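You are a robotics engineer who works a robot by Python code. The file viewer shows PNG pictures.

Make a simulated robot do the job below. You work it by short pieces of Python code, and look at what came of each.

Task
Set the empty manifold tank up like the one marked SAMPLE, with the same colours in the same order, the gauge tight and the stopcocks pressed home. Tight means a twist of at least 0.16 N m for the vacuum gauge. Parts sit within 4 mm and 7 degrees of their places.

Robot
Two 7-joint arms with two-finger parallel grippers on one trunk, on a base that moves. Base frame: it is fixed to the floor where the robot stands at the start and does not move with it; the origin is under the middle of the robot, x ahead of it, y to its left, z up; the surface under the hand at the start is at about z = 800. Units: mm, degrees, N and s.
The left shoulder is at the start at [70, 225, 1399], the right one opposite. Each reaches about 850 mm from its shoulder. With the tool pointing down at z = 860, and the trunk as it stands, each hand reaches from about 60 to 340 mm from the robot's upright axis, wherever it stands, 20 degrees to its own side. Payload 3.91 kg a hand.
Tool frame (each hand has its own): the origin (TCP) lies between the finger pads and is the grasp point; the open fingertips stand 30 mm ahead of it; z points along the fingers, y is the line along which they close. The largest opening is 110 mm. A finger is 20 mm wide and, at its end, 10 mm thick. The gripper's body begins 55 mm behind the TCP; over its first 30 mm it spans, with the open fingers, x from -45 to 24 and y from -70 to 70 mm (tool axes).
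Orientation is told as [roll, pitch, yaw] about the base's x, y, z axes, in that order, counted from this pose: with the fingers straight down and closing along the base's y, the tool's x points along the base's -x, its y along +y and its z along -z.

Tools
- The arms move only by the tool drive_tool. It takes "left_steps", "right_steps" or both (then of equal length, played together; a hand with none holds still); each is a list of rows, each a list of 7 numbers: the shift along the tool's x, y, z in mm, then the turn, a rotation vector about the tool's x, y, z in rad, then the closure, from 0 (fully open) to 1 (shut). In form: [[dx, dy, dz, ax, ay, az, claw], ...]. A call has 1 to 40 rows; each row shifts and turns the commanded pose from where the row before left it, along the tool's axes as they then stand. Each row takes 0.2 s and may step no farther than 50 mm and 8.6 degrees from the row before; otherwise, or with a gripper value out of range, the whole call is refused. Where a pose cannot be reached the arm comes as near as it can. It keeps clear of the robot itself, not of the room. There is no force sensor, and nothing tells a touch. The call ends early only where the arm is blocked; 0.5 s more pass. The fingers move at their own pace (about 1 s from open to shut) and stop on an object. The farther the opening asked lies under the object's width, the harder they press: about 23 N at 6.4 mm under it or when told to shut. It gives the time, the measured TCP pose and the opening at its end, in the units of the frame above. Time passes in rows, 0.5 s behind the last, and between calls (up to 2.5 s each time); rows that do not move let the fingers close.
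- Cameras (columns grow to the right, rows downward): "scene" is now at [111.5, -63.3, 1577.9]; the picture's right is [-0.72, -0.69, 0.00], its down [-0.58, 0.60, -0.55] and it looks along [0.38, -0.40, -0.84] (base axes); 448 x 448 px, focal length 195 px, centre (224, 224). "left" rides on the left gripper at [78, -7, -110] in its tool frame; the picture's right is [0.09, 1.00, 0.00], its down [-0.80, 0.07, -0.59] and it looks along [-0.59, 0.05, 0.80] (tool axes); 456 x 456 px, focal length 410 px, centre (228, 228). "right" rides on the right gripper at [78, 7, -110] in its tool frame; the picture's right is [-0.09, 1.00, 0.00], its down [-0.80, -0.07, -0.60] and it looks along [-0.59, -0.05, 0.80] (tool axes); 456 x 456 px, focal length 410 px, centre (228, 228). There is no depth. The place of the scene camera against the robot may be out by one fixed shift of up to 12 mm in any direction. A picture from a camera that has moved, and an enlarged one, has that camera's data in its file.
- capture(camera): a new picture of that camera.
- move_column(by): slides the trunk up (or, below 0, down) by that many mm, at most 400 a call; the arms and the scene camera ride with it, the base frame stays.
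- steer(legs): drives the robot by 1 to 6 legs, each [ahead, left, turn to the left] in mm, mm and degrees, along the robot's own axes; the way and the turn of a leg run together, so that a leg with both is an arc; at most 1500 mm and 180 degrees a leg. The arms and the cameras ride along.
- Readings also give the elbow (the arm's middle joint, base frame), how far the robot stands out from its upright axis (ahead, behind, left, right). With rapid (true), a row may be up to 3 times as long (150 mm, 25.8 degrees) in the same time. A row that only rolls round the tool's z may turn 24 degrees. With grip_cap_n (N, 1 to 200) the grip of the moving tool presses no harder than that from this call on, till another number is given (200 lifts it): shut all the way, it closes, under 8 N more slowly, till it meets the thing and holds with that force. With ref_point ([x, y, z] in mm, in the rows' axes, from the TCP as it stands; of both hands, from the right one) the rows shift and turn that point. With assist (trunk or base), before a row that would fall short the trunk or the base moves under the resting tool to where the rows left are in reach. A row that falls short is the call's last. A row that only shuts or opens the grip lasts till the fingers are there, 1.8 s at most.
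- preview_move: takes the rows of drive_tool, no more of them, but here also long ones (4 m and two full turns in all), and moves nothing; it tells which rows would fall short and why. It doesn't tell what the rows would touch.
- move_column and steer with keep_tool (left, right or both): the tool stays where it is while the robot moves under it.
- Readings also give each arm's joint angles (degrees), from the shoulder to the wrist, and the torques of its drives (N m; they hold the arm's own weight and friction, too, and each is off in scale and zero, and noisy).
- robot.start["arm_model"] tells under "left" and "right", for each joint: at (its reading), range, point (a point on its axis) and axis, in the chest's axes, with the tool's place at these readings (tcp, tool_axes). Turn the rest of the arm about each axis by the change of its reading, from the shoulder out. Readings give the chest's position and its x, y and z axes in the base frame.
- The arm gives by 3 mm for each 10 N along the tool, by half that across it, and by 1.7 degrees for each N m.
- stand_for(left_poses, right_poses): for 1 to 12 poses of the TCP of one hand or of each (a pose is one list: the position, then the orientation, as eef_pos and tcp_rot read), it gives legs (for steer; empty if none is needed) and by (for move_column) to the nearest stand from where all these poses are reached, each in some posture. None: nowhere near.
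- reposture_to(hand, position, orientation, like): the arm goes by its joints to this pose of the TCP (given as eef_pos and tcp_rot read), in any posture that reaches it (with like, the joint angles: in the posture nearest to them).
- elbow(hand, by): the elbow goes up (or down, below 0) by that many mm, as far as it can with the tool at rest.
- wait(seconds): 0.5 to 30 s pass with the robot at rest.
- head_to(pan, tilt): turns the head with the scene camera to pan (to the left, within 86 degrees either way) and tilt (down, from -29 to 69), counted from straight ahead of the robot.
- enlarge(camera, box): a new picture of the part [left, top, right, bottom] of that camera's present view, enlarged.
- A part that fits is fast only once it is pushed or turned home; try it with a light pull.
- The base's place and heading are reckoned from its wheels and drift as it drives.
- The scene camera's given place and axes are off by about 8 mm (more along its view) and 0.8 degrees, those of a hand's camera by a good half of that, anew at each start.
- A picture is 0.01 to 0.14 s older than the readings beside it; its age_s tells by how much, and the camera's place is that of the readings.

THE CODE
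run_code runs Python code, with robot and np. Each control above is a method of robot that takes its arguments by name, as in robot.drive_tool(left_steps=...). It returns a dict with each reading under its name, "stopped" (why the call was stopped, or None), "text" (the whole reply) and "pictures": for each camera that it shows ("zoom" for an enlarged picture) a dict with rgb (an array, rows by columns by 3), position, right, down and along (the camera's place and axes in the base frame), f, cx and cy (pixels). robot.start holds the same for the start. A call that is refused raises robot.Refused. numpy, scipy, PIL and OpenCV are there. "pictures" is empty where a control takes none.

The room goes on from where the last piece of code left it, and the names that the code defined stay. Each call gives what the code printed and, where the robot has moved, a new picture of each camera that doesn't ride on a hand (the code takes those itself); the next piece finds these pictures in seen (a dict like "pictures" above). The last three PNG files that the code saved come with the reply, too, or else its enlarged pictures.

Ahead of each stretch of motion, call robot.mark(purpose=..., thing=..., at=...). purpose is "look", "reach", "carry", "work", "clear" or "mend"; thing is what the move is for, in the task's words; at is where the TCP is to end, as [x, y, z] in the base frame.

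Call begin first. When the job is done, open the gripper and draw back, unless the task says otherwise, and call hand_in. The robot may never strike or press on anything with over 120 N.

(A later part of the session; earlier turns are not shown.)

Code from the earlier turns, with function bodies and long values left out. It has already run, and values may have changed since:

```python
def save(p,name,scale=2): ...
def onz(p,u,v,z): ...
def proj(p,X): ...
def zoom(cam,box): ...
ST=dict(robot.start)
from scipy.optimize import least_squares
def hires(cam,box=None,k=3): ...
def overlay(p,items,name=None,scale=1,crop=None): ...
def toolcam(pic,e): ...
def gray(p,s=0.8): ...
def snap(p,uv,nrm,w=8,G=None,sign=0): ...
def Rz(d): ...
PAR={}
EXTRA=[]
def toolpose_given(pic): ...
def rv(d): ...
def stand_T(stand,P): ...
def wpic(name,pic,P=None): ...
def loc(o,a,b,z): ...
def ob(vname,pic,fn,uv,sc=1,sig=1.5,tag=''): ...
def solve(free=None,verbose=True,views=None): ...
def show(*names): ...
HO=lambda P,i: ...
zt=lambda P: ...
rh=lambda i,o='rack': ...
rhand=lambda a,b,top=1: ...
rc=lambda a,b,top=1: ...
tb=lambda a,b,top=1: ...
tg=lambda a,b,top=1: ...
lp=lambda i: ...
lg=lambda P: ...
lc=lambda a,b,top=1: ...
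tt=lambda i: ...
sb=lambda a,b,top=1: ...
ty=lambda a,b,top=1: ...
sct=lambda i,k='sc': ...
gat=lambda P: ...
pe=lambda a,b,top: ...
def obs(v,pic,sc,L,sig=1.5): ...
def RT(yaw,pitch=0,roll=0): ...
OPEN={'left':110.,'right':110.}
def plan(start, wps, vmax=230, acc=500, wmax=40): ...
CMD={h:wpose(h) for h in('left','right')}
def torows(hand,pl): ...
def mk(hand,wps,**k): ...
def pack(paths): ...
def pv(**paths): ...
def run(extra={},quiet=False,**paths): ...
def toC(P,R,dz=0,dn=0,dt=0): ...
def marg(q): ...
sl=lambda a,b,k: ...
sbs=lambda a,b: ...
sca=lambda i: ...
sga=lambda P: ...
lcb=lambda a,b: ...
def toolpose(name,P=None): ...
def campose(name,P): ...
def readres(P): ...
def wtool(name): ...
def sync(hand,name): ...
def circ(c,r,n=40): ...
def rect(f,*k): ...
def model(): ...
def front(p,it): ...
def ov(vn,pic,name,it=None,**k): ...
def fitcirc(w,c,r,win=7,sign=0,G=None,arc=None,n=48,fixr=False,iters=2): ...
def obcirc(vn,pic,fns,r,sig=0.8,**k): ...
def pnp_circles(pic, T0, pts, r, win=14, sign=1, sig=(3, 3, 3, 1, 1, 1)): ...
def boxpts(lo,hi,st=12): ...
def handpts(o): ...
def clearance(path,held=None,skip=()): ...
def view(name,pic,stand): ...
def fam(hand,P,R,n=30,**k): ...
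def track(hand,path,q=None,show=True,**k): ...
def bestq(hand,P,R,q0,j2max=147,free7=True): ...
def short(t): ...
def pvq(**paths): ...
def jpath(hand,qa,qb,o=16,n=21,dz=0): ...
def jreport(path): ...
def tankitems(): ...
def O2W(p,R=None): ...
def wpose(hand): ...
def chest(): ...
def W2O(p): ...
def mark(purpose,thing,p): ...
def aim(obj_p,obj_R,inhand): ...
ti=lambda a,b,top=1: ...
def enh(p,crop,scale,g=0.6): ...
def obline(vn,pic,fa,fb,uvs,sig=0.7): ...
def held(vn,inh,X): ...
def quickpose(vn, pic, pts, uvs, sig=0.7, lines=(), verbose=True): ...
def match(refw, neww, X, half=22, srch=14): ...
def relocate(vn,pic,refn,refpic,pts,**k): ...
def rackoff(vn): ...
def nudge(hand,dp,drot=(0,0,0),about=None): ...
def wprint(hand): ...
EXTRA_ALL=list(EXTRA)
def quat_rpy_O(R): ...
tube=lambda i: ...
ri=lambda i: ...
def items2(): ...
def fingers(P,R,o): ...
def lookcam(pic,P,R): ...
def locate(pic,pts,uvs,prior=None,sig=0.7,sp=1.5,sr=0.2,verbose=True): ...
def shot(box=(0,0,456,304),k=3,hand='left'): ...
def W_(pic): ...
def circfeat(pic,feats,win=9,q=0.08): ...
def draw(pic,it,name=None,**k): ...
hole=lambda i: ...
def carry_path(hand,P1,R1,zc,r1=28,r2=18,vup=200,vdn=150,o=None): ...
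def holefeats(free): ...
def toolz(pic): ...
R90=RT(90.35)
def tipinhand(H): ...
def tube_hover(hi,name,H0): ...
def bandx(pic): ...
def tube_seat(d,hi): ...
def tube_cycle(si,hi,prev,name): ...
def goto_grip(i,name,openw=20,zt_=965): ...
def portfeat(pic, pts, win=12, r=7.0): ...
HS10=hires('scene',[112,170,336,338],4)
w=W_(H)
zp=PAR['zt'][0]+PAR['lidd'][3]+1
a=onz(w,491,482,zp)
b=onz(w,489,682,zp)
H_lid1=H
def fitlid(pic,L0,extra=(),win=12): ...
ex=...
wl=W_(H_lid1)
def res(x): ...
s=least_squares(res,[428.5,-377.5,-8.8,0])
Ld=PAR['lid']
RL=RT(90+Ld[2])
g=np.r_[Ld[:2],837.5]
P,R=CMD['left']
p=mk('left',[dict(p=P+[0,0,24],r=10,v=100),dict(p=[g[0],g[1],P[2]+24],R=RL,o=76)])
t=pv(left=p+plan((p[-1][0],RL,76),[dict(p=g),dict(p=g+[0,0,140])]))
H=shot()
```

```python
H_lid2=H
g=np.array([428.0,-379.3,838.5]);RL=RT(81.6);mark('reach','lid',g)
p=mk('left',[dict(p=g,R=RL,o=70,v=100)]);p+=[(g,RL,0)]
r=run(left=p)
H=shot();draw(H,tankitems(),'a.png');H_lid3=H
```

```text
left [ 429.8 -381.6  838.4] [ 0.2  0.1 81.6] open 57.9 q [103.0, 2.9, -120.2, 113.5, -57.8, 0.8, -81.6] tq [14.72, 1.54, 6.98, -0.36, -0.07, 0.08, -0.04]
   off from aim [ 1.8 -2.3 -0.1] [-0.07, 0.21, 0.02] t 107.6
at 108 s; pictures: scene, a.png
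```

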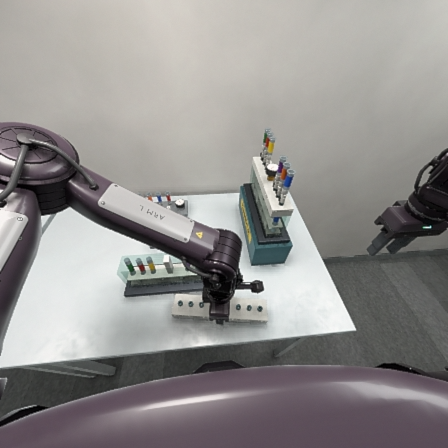

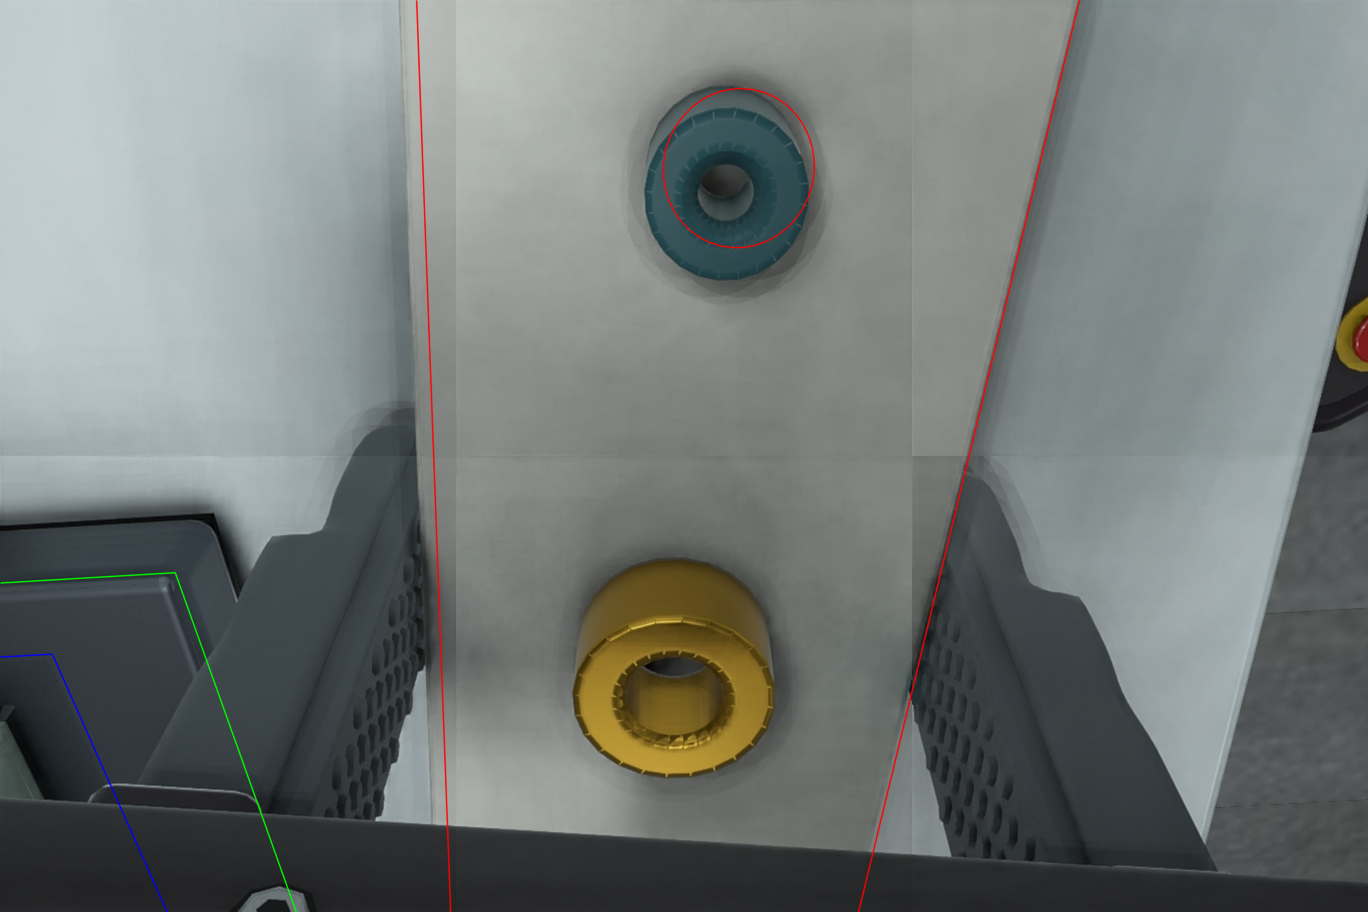

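```python
def objcam(pic,p,R):
    tc=toolcam(pic,PAR['m_'+pic['cam']]);d=dict(tc);d['position']=R.T@(tc['position']-p)
    for k in('right','down','along'): d[k]=R.T@tc[k]
    return d
def arcpts(c,r,a0,a1,n=24):
    a=np.radians(np.linspace(a0,a1,n));return np.array(c,float)+np.c_[r*np.cos(a),r*np.sin(a),0*a]
def snapcurve(w,X,win,G,sign=0):
    uv=proj(w,X);t=np.gradient(uv,axis=0);nr=np.c_[t[:,1],-t[:,0]];nr/=np.linalg.norm(nr,axis=1)[:,None]
    e,st=snap(w,uv,nr,win,G,sign);return e,nr,st
def edgefit(camfn,curvefn,x0,sig,pic,wins=(14,6,3,2.5),G=None,smin=1.0):
    G=G or gray(pic);x=np.array(x0,float);Hh,Wd=pic['rgb'].shape[:2]
    for win in wins:
        w=camfn(x);D=[]
        for X,sg in curvefn(x):
            e,nr,st=snapcurve(w,X,win,G,sg);uv=proj(w,X)
            ok=(st>smin)&(uv[:,0]>win)&(uv[:,0]<Wd-win)&(uv[:,1]>win)&(uv[:,1]<Hh-win);D.append((e,nr,ok))
        def res(y):
            w=camfn(y);return np.concatenate([(((proj(w,X)-e)*nr).sum(1))[ok]/0.5/np.sqrt(max(1,ok.sum()/6)) for (X,sg),(e,nr,ok) in zip(curvefn(y),D)]+[(y-x0)/sig])
        s=least_squares(res,x,loss='cauchy',f_scale=0.7);x=s.x
    w=camfn(x);print('edge px',[round(float(np.median(np.abs(((proj(w,X)-e)*nr).sum(1))[ok])),2) if ok.any() else None for (X,sg),(e,nr,ok) in zip(curvefn(x),D)])
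    return x,np.sqrt(np.diag(np.linalg.pinv(s.jac.T@s.jac)))
RL0=RT(90).T   # lid frame (a across, b along, z up from its top face) in the tool
def lidcam(pic): return lambda x:objcam(pic,x[:3],rv(x[3:6])@RL0)
def lidcurves(x):
    hp,hb=x[6:8];ln=lambda a,b0,b1:np.c_[np.full(20,a),np.linspace(b0,b1,20),np.zeros(20)]
    return [(arcpts([0,-52,hp-0.3],6.97,0,180),1),(arcpts([0,-52,0],6.97,215,325),1),(arcpts([0,0,hb-0.3],10.95,0,180),1),(arcpts([0,0,0],10.95,205,335),1),(ln(29,-66,-22),0),(ln(-29,-66,-22),0)]
x0=np.array([-3.5,0,8,0,0,0,10,13]);x,sd=edgefit(lidcam(H_lid3),lidcurves,x0,np.array([4,.4,2,.3,.3,.3,1,1]),H_lid3,wins=(22,10,4,3))
print(x.round(2).tolist(),sd.round(2).tolist());LX=x
overlay(lidcam(H_lid3)(x),[(X,(255,0,0)) for X,s in lidcurves(x)],'a.png')
HS11=hires('scene',[112,235,187,310],6);view('S11',HS11,'3')
ov('S11',HS11,'b.png',[(circ(np.r_[hole(i)[:2],920],7.5),(255,0,0)) for i in range(6)]+[(rect(tg),(0,0,255))],scale=2)
```

```text
edge px [1.61, 0.25, 0.89, 0.51, 0.92, 0.81]
[-3.77, 0.14, 5.59, 1.3, -2.67, 0.3, 8.0, 9.79] [0.03, 0.06, 0.14, 0.3, 0.22, 0.09, 0.28, 0.15]
at 108 s; pictures: a.png, b.png
```

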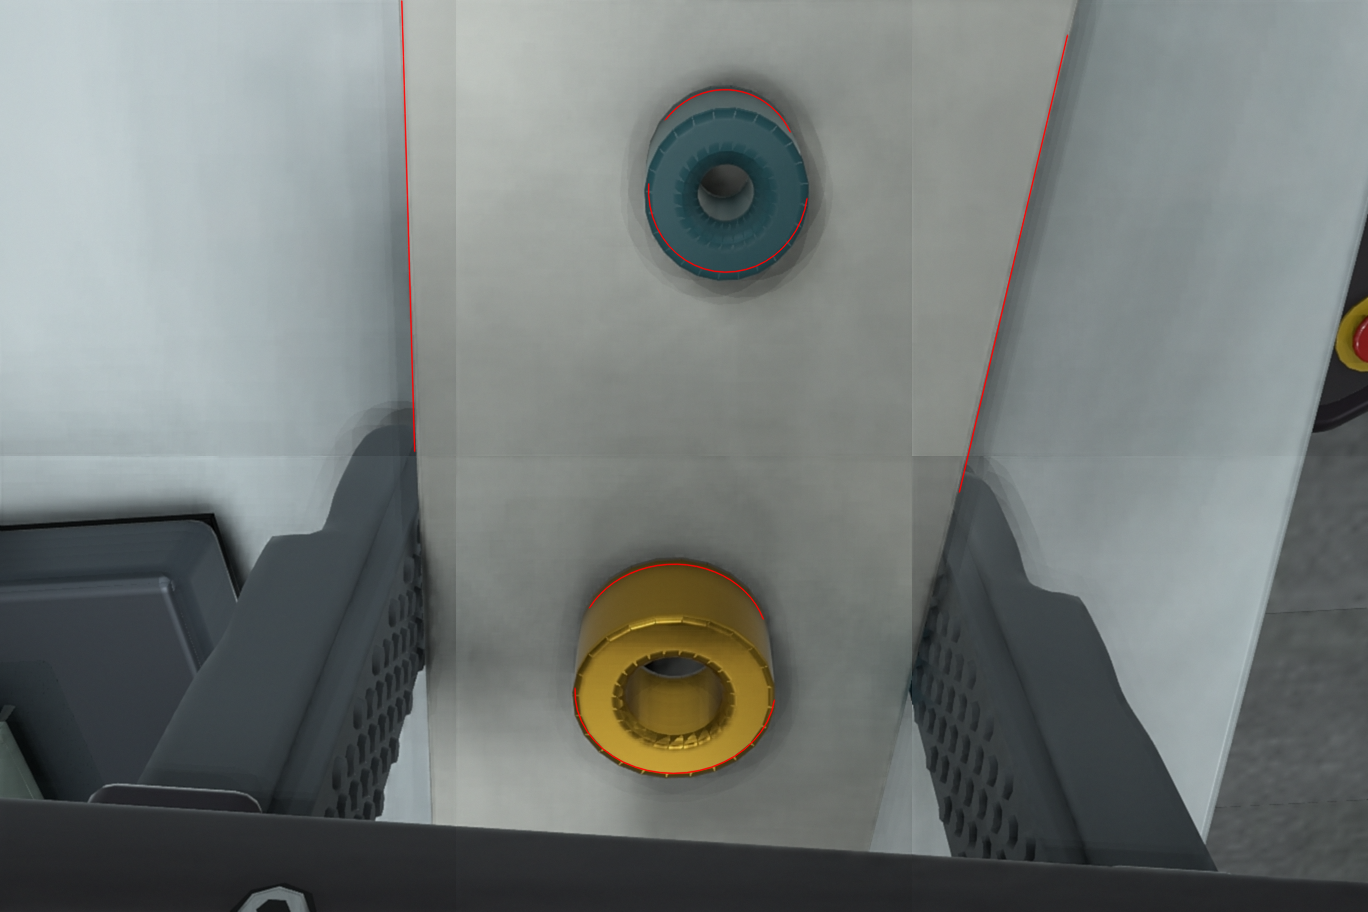

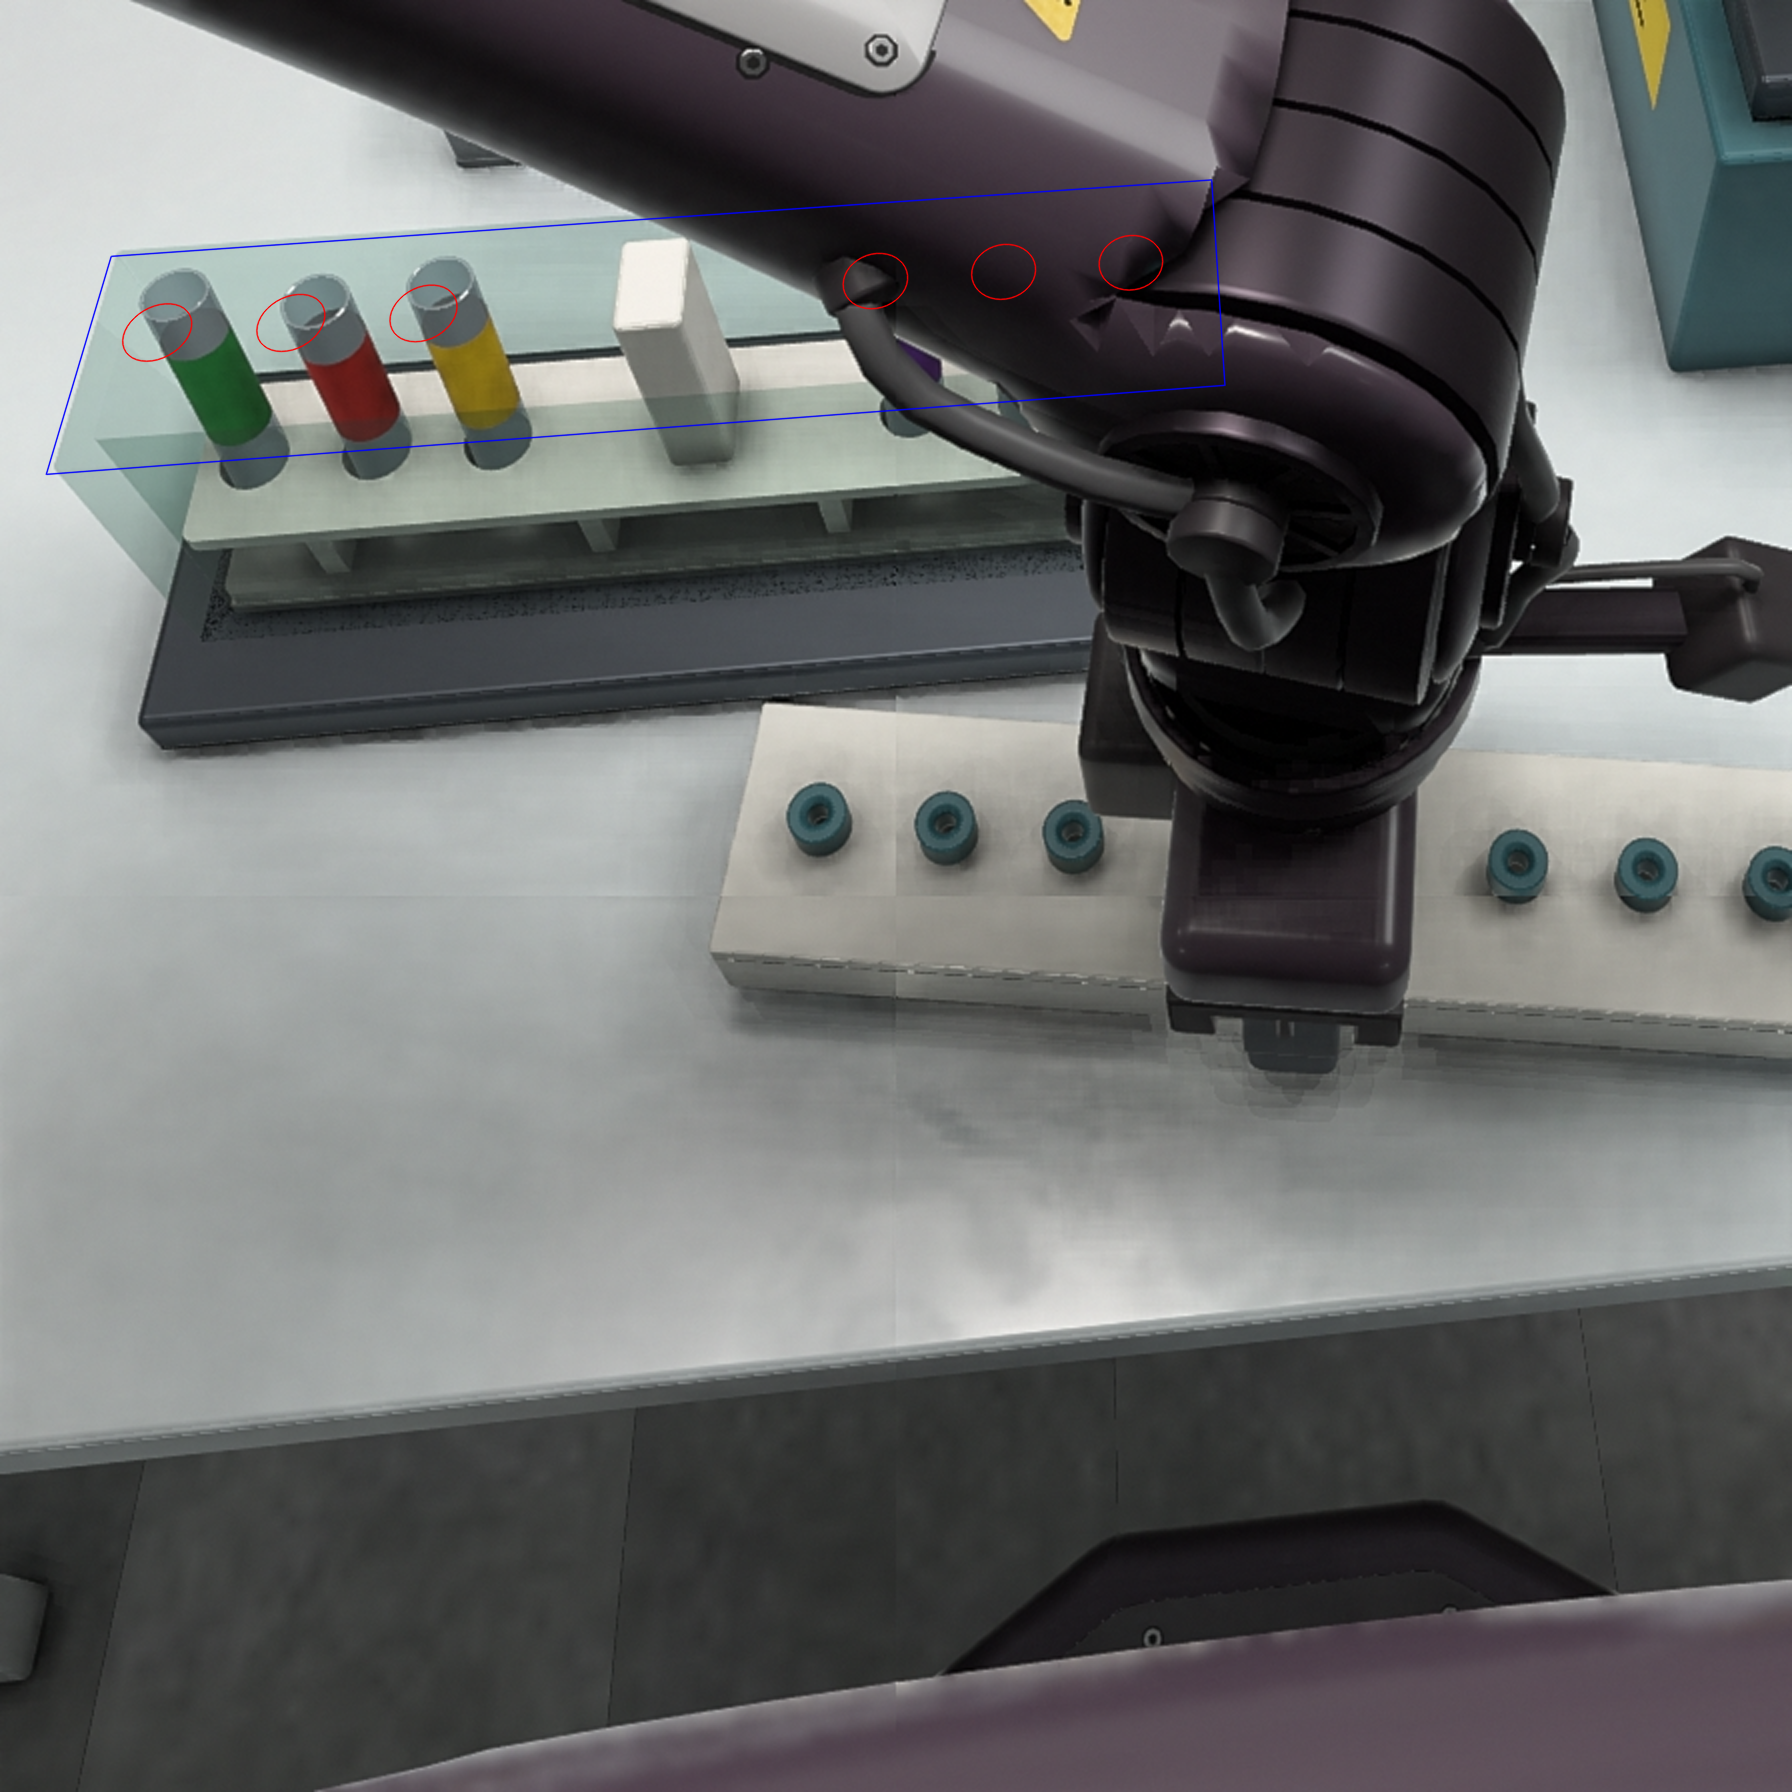

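```python
def lidcurves(x):
    hp,hb=x[6:8];ln=lambda a,b0,b1:np.c_[np.full(20,a),np.linspace(b0,b1,20),np.zeros(20)]
    return [(arcpts([0,-52,hp-0.3],6.97,0,180),-1),(arcpts([0,-52,0],6.97,215,325),-1),(arcpts([0,0,hb-0.3],10.95,0,180),-1),(arcpts([0,0,0],10.95,205,335),-1),(ln(29,-66,-22),0),(ln(-29,-66,-22),0)]
def lidcurves(x,f=lidcurves): return [(X,-s) if False else (X,s) for X,s in f(x)]
for sg in(1,-1):
    cf=lambda x:[(X,s*sg) for X,s in lidcurves(x)]
    x,sd=edgefit(lidcam(H_lid3),cf,np.array([-3.3,0,7,0,0,0,10,12]),np.array([4,.4,2,.15,.15,.3,1,1]),H_lid3,wins=(14,8,4,3));print(sg,x.round(2).tolist())
    if sg==1: LX=x
overlay(lidcam(H_lid3)(LX),[(X,(255,0,0)) for X,s in lidcurves(LX)],'a.png')
obs('S11',HS11,2,[(tg(1,1),(119,252)),(tg(-1,1),(54,468)),(tb(-1,1),(139,720)),(tg(-1,1,0),(202,640)),(ri(5),(253,458)),(ri(4),(376,448)),(ri(3),(498,439))],2)
EXTRA[:]=[];solve(free=['v_S11'],views=['S11']);EXTRA[:]=EXTRA_ALL
w=wpic('S11',HS11)
for i,uv in((5,(175,294)),(4,(317,306)),(3,(440,286))):
    print(i,[(onz(w,uv[0]/2,uv[1]/2,z)-hole(i)).round(1).tolist() for z in(918,920,922)])
z=zoom('scene',[115,243,160,288]);save(z,'b.png',2)
```

```text
edge px [0.21, 0.3, 0.17, 0.3, 0.5, 0.51]
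1 [-3.47, 0.17, 6.79, 0.15, -1.44, 0.09, 11.38, 12.26]
edge px [1.6, 0.25, 0.88, 0.48, 0.93, 0.84]
-1 [-3.77, 0.14, 5.59, 1.27, -2.67, 0.29, 7.98, 9.79]
rms 0.79 outliers []
5 [[10.1, 0.5, 61.3], [8.8, -0.5, 63.3], [7.5, -1.5, 65.3]]
4 [[4.1, -3.2, 61.3], [2.8, -4.1, 63.3], [1.6, -4.9, 65.3]]
3 [[7.2, -0.8, 61.3], [5.9, -1.6, 63.3], [4.6, -2.4, 65.3]]
at 108 s; pictures: a.png, b.png
```

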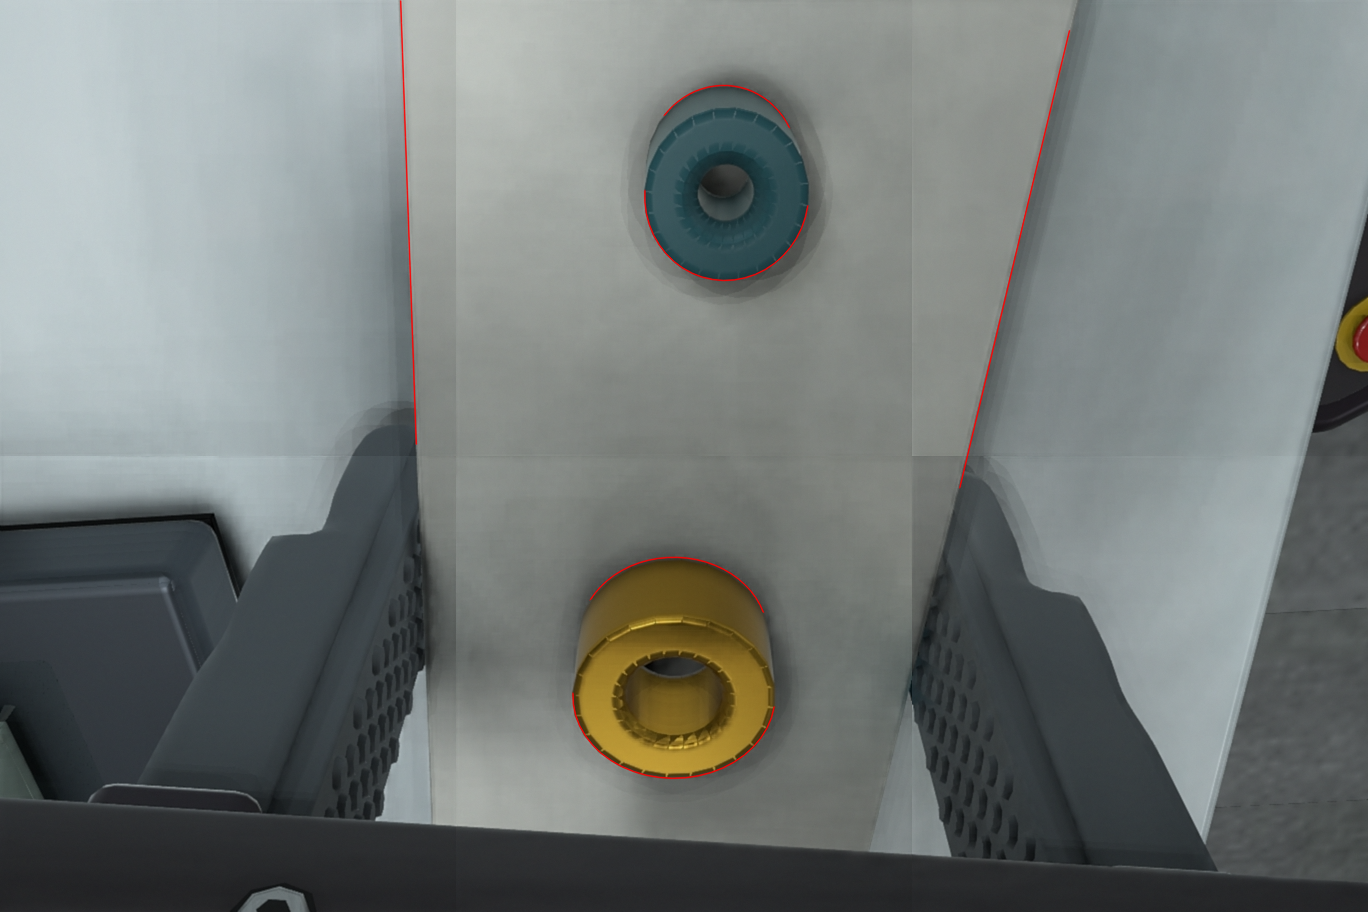

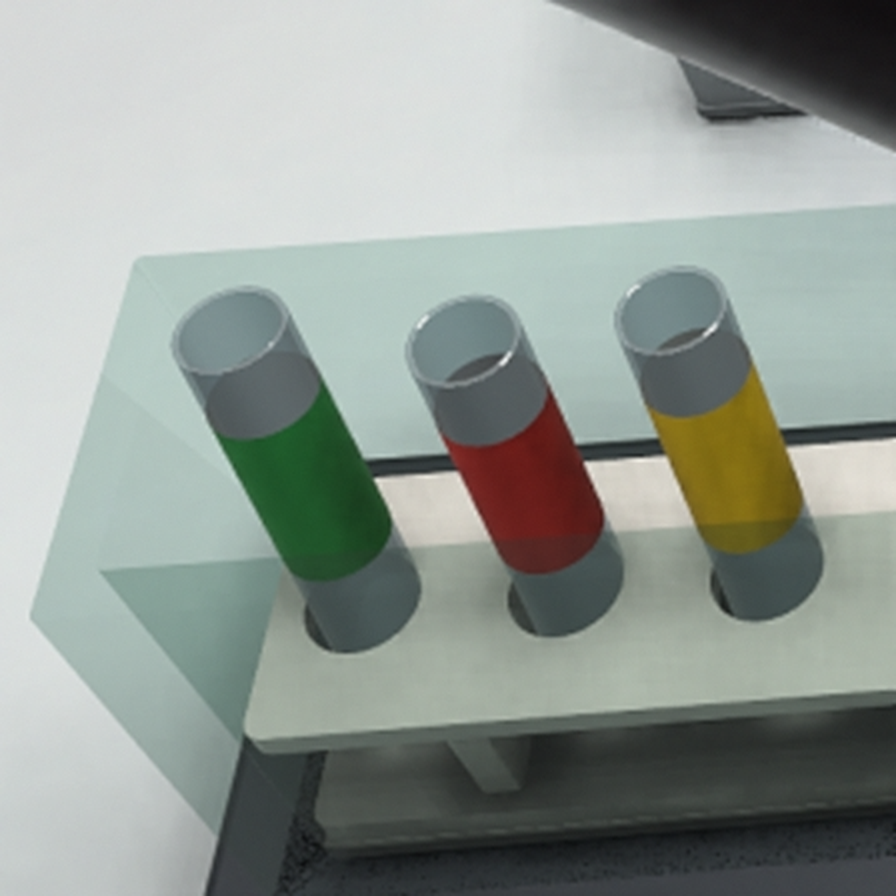

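```python
dummy=dict(cam='left',f=H['f'],cx=228*3-456,cy=228*3)
for P,uv,yaw in(([541.1,-153.6,927.4],(193,776),90.3),([541.9,-187.2,973.6],(187,760),90.5)):
    w=lookcam(dummy,np.array(P),RT(yaw));X=onz(w,*uv,919.7);print('green mouth edge',X,'centre about',X[0]+7.5-hole(5)[0],X[1]-hole(5)[1])
w=lookcam(dummy,np.array([541.0,-185.6,928.0]),RT(90.4));X=onz(w,220,787,919.7);print('red',X[0]+7.5-hole(4)[0],X[1]-hole(4)[1])
w=lookcam(dummy,np.array([542.2,-319.1,929.0]),RT(90.4));X=onz(w,224,779,919.7);print('purple',X[0]+7.5-hole(2)[0],X[1]-hole(2)[1])
w=lookcam(dummy,np.array([542.0,-348.2,928.0]),RT(90.4));X=onz(w,225,792,919.7);print('orange',X[0]+7.5-hole(1)[0],X[1]-hole(1)[1])
z['cam']='scene';w=wpic('S11',z)
def tubecurves(i,x):
    a=np.array([x[2],x[3],1.]);a/=np.linalg.norm(a);c=hole(i)+[x[0],x[1],0];Rr=rv(np.degrees(np.cross([0,0,1],a)))
    return c,a,[(arcpts([0,0,h],7.55,0,360,40)@Rr.T+c,(255,0,0)) for h in(x[4],x[4]-17.5,x[4]-49,-29.5)]
it=[]
for i,uv in((5,(233,331)),(4,(466,340)),(3,(671,310))):
    X=onz(w,uv[0]/2,uv[1]/2,919.7);d=X-hole(i);u=d[:2]/np.linalg.norm(d[:2]);sl=(d[:2]-u)/d[2];print(i,d,np.degrees(np.arctan(np.linalg.norm(sl))))
    it+=tubecurves(i,[*u,*sl,d[2]/np.cos(np.linalg.norm(sl))])[2]+[(circ(hole(i),8.5),(0,0,255))]
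overlay(w,it+[(rect(tg),(0,255,0))],'a.png',scale=2)
z2=zoom('scene',[235,195,300,260]);save(z2,'b.png',2)
```

```text
green mouth edge [ 542.1 -128.4  919.7] centre about 9.178556036760142 -2.7112885283618766
green mouth edge [ 541.8 -126.2  919.7] centre about 8.876905310423012 -0.45973348680990966
red 5.219300637435026 -2.708479993964147
purple 5.176370603524788 -2.9763790635373084
orange 4.5484777830836265 -0.7860969026439761
5 [ 8.6 -0.7 63. ] 6.912274547597054
4 [ 4.5 -3.6 63. ] 4.275429345661007
3 [ 7.  -1.4 63. ] 5.575245779657155
at 108 s; pictures: a.png, b.png
```

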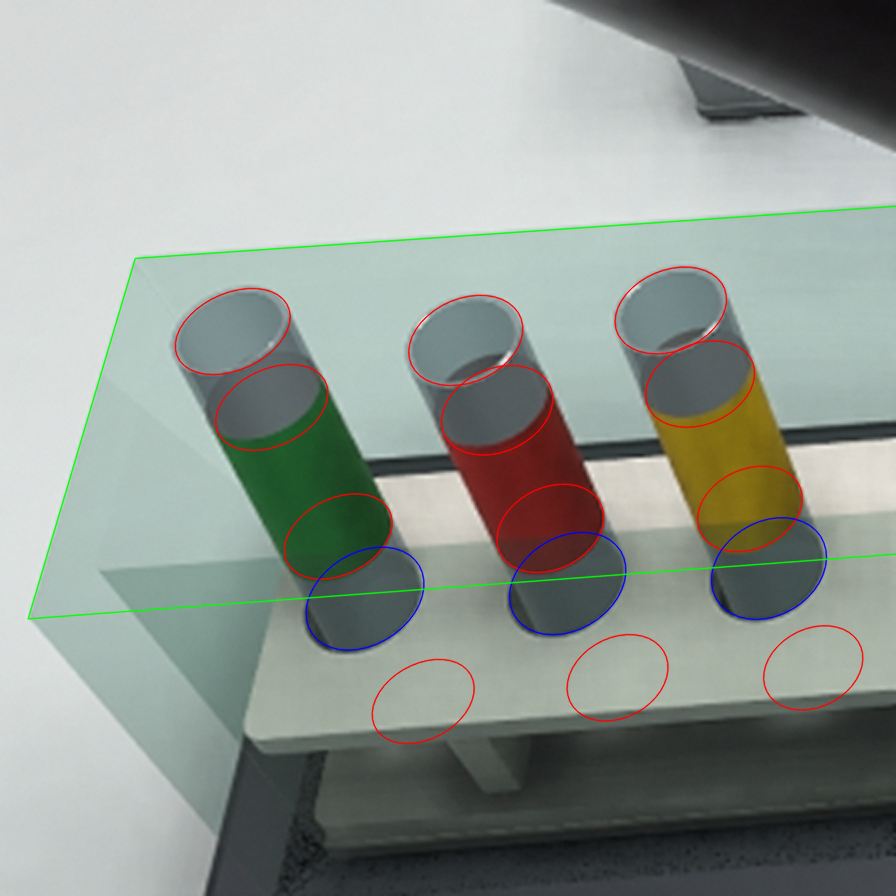

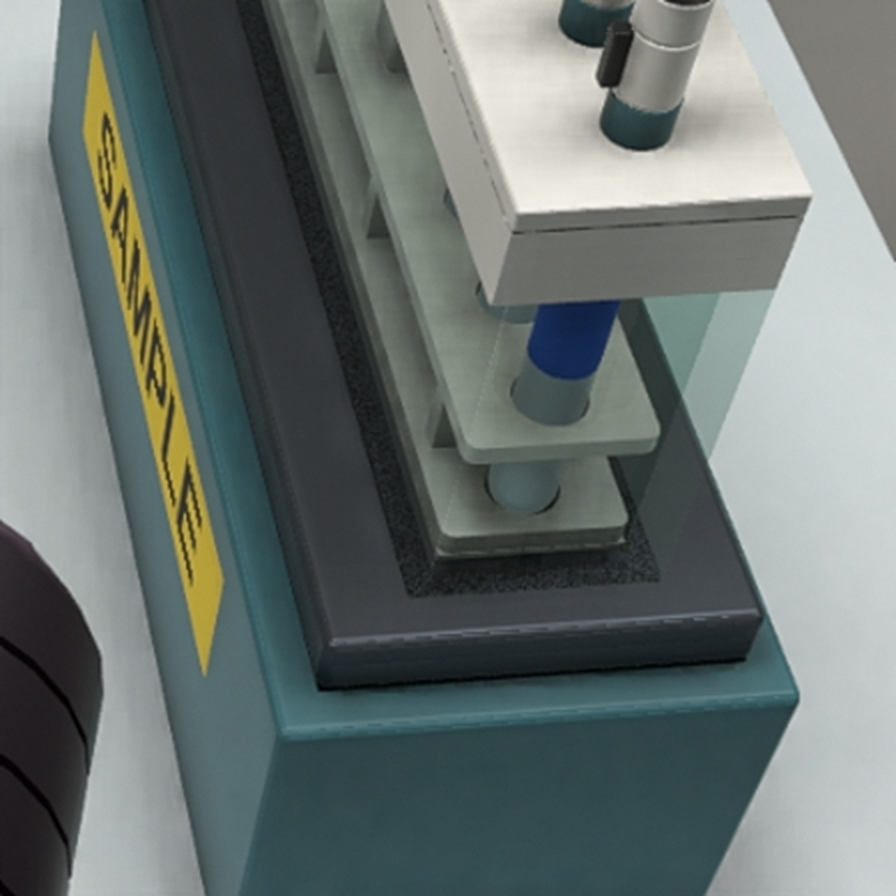

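```python
P,R=CMD['left'];h=hole(5)
A_=np.array([h[0]+22-36,h[1],943.]);mark('mend','green tube',A_-[18.5,0,0])
p=[(P,R,72)]+plan((P,R,72),[dict(p=[P[0],P[1],970],r=40),dict(p=[A_[0],A_[1],970],R=R90,r=15),dict(p=A_,v=80)])
clearance(p[2:-3]);t=pv(left=p+plan((A_,R90,72),[dict(p=A_-[20,0,0])]));assert 'every row' in t
r=run(left=p)
H=shot();draw(H,items2()[:6]+[(rect(tg),(0,0,255)),(rect(tb),(0,255,0))],'a.png')
HS12=hires('scene',[140,240,252,352],6);view('S12',HS12,'3')
ov('S12',HS12,'b.png',[(circ(np.r_[hole(i)[:2],919.7],7.5),(255,0,0)) for i in range(6)]+[(rect(tg),(0,0,255))],scale=2,crop=[0,0,600,448])
```

```text
{'ped': 115, 'samp': 124, 'samp2': 141, 'samp3': 158, 'tank': 13, 'lid': 7, 'tubes': 128, 'tray': 259}
15 rows: every row is in reach
left [ 527.  -126.9  941. ] [ 0.3  0.  90.2] open 71.6 q [123.7, 51.8, -129.0, 119.3, -70.2, 12.1, -117.5] tq [13.91, -3.82, 7.52, -2.11, 0.03, 0.04, 0.01]
   off from aim [ 0.6 -1.3 -2. ] [-0.0, 0.3, -0.13] t 111.2
at 111 s; pictures: scene, a.png, b.png
```

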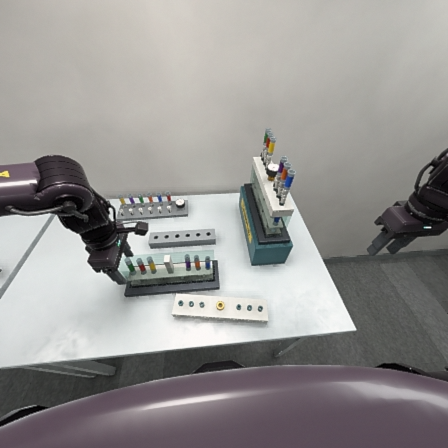

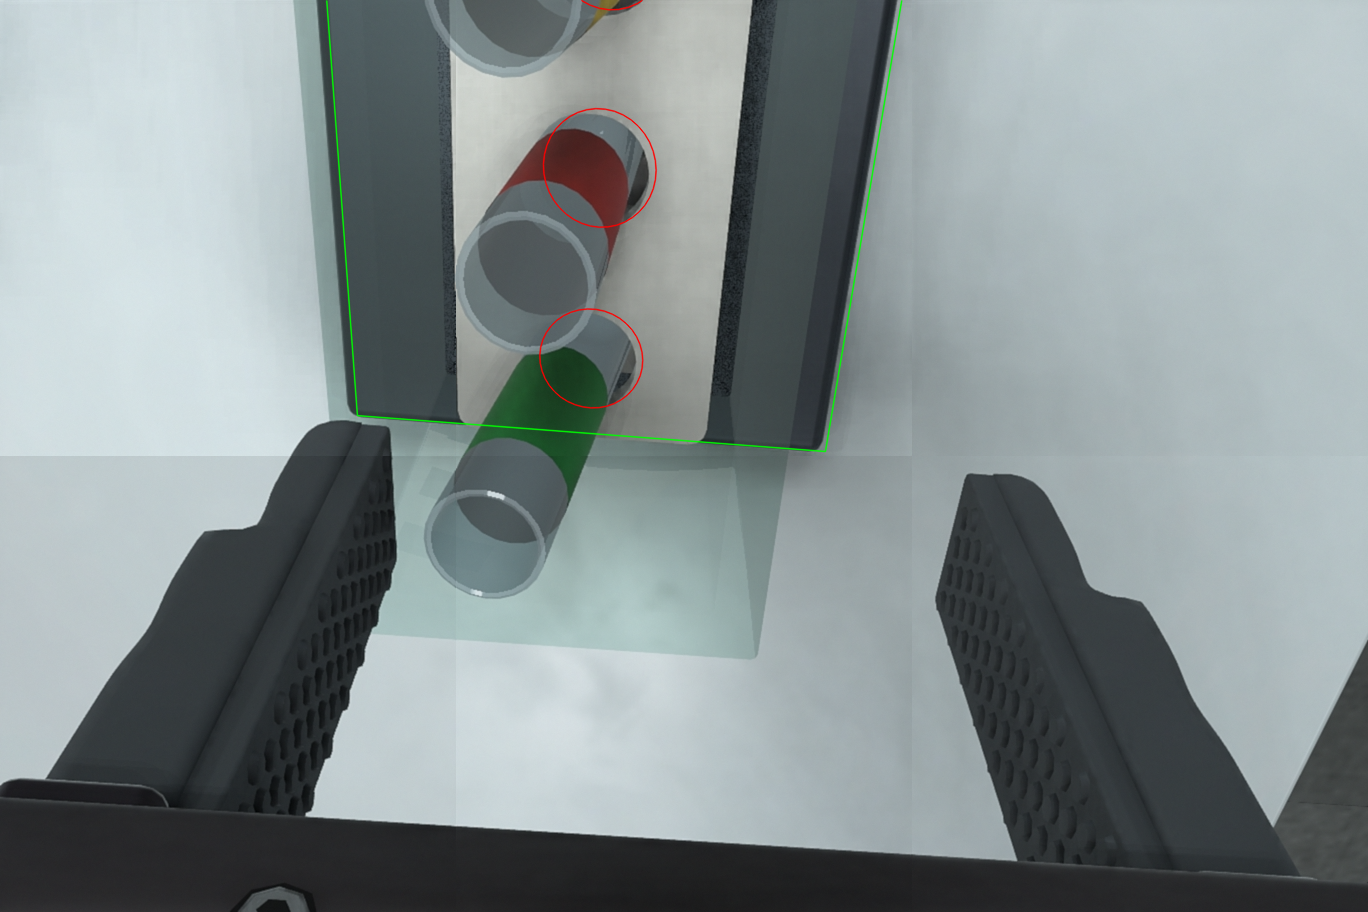

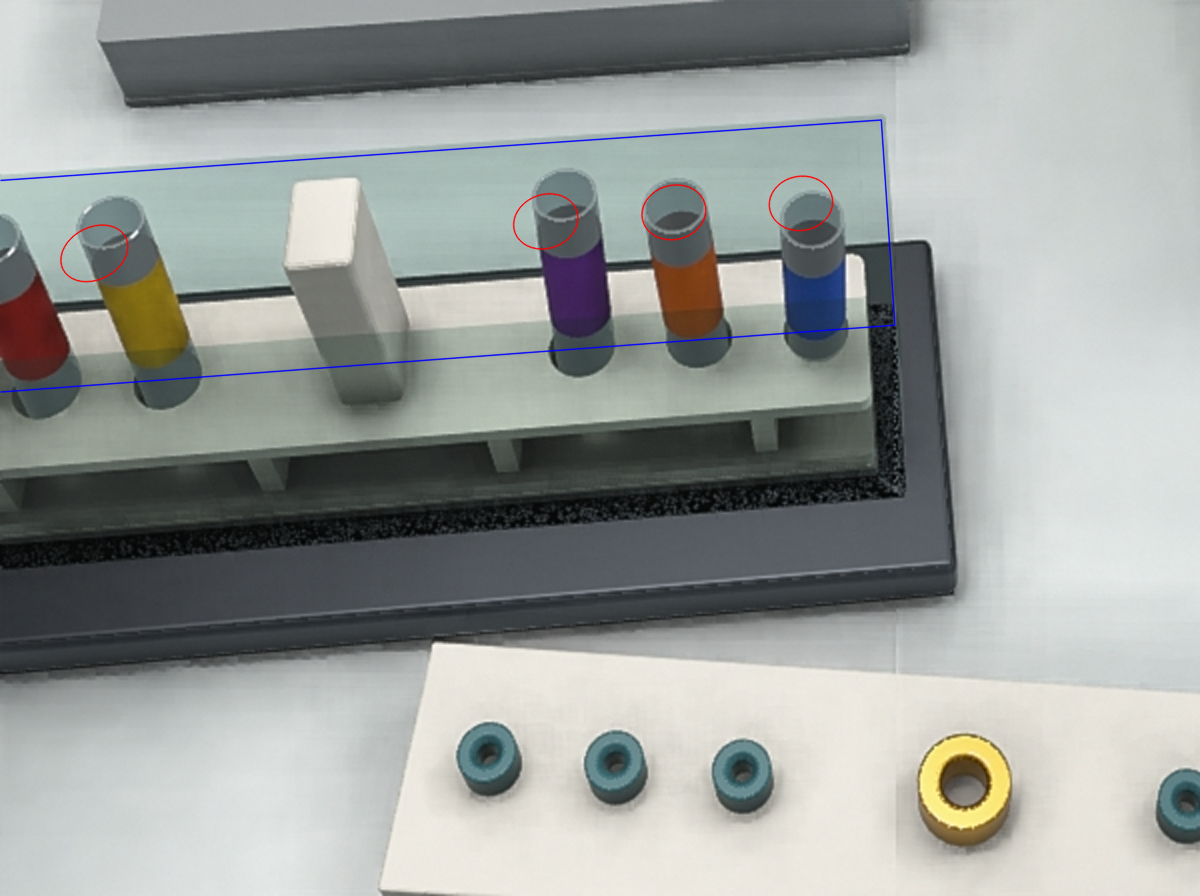

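```python
def leans(H,idx):
    w=W_(H);out={}
    for i,uv in idx:
        X=onz(w,*uv,919.7);c,rr,q=fitcirc(w,X,6.75,4,iters=3);d=c-hole(i);out[i]=c
        print(i,'top offset',d[:2],'r',round(rr,2),'lean',round(np.degrees(np.arctan((np.linalg.norm(d[:2])-1)/63)),1))
    return out
locate(H,[tb(1,1)(PAR),tb(-1,1)(PAR),tg(-1,1)(PAR),tg(1,1,0)(PAR),tg(-1,1,0)(PAR)],[(349,415),(824,451),(757,659),(445,373),(731,397)],sig=1.5);print(H['w'][0])
tops=leans(H,[(5,(486,543)),(4,(527,282)),(3,(505,-5))])
obs('S12',HS12,2,[(tg(1,-1),(884,116)),(tb(1,-1),(930,241)),(tg(-1,-1,0),(906,497)),(tg(1,-1,0),(893,303)),(ri(0),(816,334)),(ri(1),(699,342)),(ri(2),(582,350)),(ri(3),(168,383))],2)
EXTRA[:]=[];solve(free=['v_S12'],views=['S12']);EXTRA[:]=EXTRA_ALL
w=wpic('S12',HS12)
for i,uv in((0,(812,218)),(1,(675,206)),(2,(565,196)),(3,(112,224))):
    d=onz(w,uv[0]/2,uv[1]/2,919.7)-hole(i);print(i,d[:2],round(np.degrees(np.arctan((np.linalg.norm(d[:2])-1)/63)),1))
```

```text
locate n 5 vs reading [-1.39, 0.71, -1.23, -0.15, -0.03, -0.04] max px 3.8
[ 525.6 -126.2  939.8]
5 top offset [ 8.1 -0.3] r 6.89 lean 6.4
4 top offset [ 3.8 -2.6] r 6.7 lean 3.2
3 top offset [5.8 0.3] r 6.85 lean 4.4
rms 0.79 outliers []
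0 [-4.9 -1.8] 3.9
1 [1.1 0.4] 0.2
2 [ 6.1 -3.6] 5.5
3 [ 7.5 -2.1] 6.1
at 111 s; pictures: none, as the robot has not moved
```

```python
P,R=CMD['left']
p=mk('left',[dict(p=P+[-3,0,2],v=20,r=2),dict(p=P+[-17,0,2],v=16)])
r=run(left=p)
H=shot();draw(H,items2()[:6]+[(rect(tg),(0,0,255)),(rect(tb),(0,255,0))],'a.png')
```

```text
left [ 511.  -125.2  944.8] [ 0.3  0.  90.3] open 71.6 q [124.8, 54.1, -128.9, 122.8, -71.3, 11.4, -116.4] tq [12.4, -3.22, 6.9, -1.43, 0.06, -0.09, -0.04]
   off from aim [ 1.6  0.4 -0.2] [-0.0, 0.3, -0.03] t 112.7
at 113 s; pictures: scene, a.png
```

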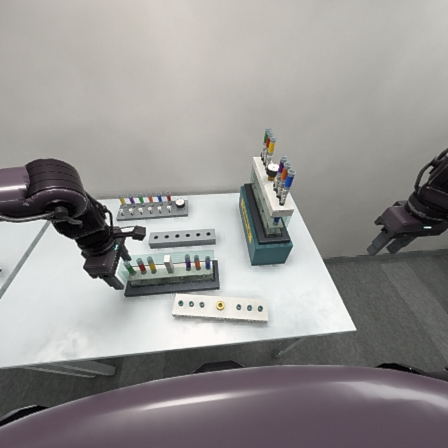

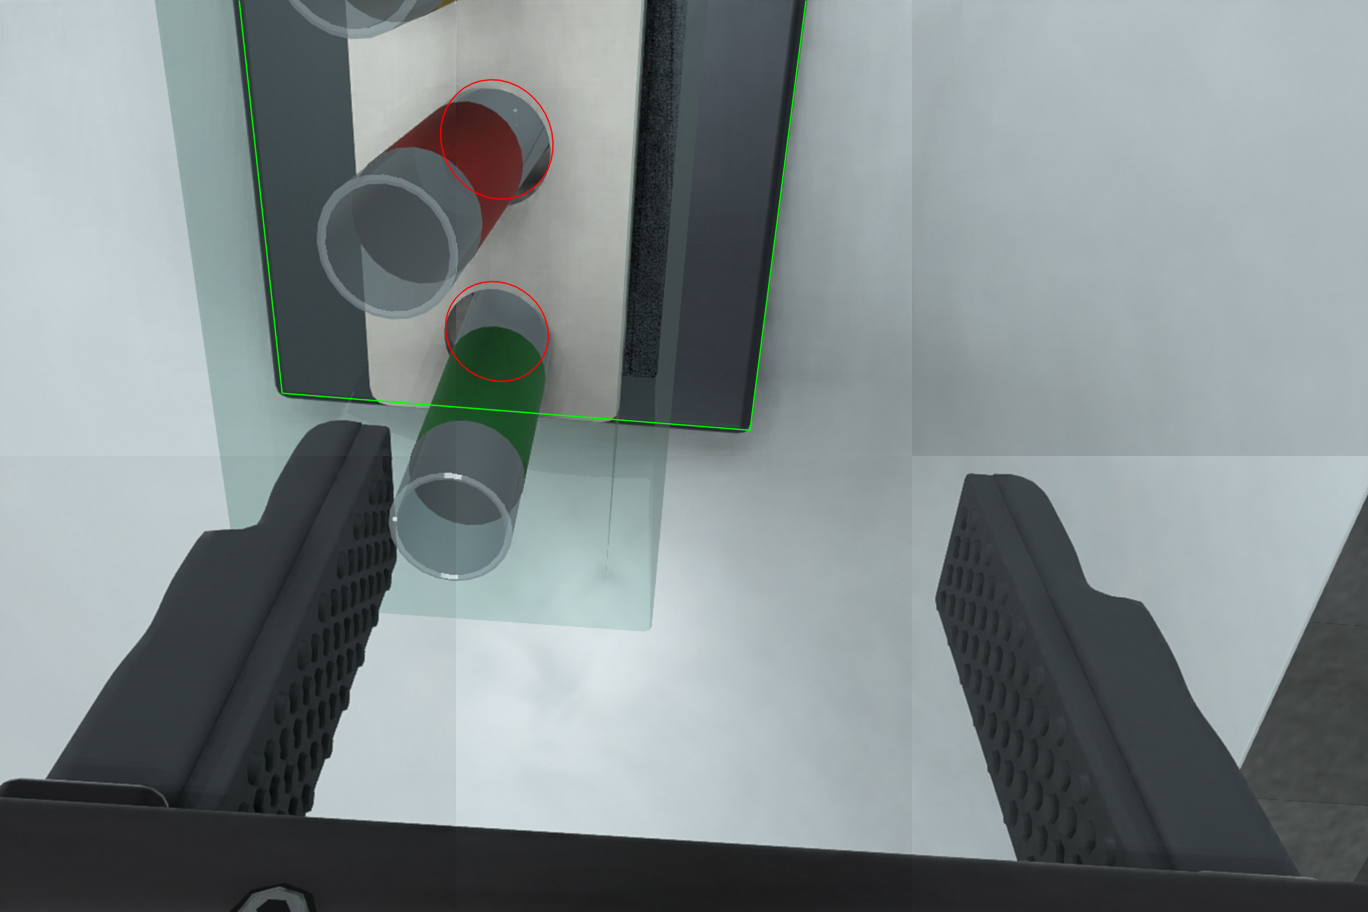

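```python
locate(H,[tb(1,1)(PAR),tb(-1,1)(PAR),tg(-1,1)(PAR),tg(-1,1,0)(PAR),hole(5),hole(4)],[(277,396),(752,433),(651,631),(657,377),(497,338),(497,146)],sig=1.5);print(H['w'][0])
tops=leans(H,[(5,(453,527)),(4,(388,246))])
```

```text
locate n 6 vs reading [-0.24, -0.59, -0.5, -0.03, -0.03, 0.14] max px 3.6
[ 510.8 -125.8  944.3]
5 top offset [-1.6  1. ] r 6.78 lean 0.8
4 top offset [ 4.6 -3. ] r 6.76 lean 4.1
at 113 s; pictures: none, as the robot has not moved
```

```python
P,R=CMD['left']
g=np.array([428.8,-377.5,838.5]);RL=RT(81.7)
p=mk('left',[dict(p=P+[-2.2,0,0],v=12)]);Pp=p[-1][0]
p+=plan((Pp,R,72),[dict(p=Pp+[4,0,25],r=12,v=100),dict(p=[g[0],g[1],970],R=RL,o=76,r=45),dict(p=[g[0],g[1],886],v=160)])
clearance(p[4:]);t=pv(left=p);assert 'every row' in t
mark('reach','lid',g);r=run(left=p)
PAR['lid']=np.array([429.3,-377.4,-8.3]);PAR['lidd'][2:5]=[32,43,44.3]
H=shot();draw(H,tankitems(),'a.png');z=zoom('scene',[115,243,160,288]);z['cam']='scene';view('S13',z,'3');PAR['v_S13']=PAR['v_S11'].copy()
ov('S13',z,'b.png',[(circ(np.r_[hole(i)[:2],919.7],7.5),(255,0,0)) for i in range(6)]+[(rect(tg),(0,0,255))],scale=2)
```

```text
{'ped': 117, 'samp': 126, 'samp2': 141, 'samp3': 158, 'tank': 15, 'lid': 14, 'tubes': 157, 'tray': 289}
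12 rows: every row is in reach
left [ 427.8 -378.   886.1] [ 0.3 -0.2 81.9] open 75.8 q [108.8, 5.8, -115.4, 117.9, -61.0, 6.3, -79.2] tq [14.56, 2.26, 7.04, -1.0, 0.04, -0.04, -0.01]
   off from aim [-1.  -0.5  0.1] [0.24, 0.27, 0.22] t 115.7
at 116 s; pictures: scene, a.png, b.png
```

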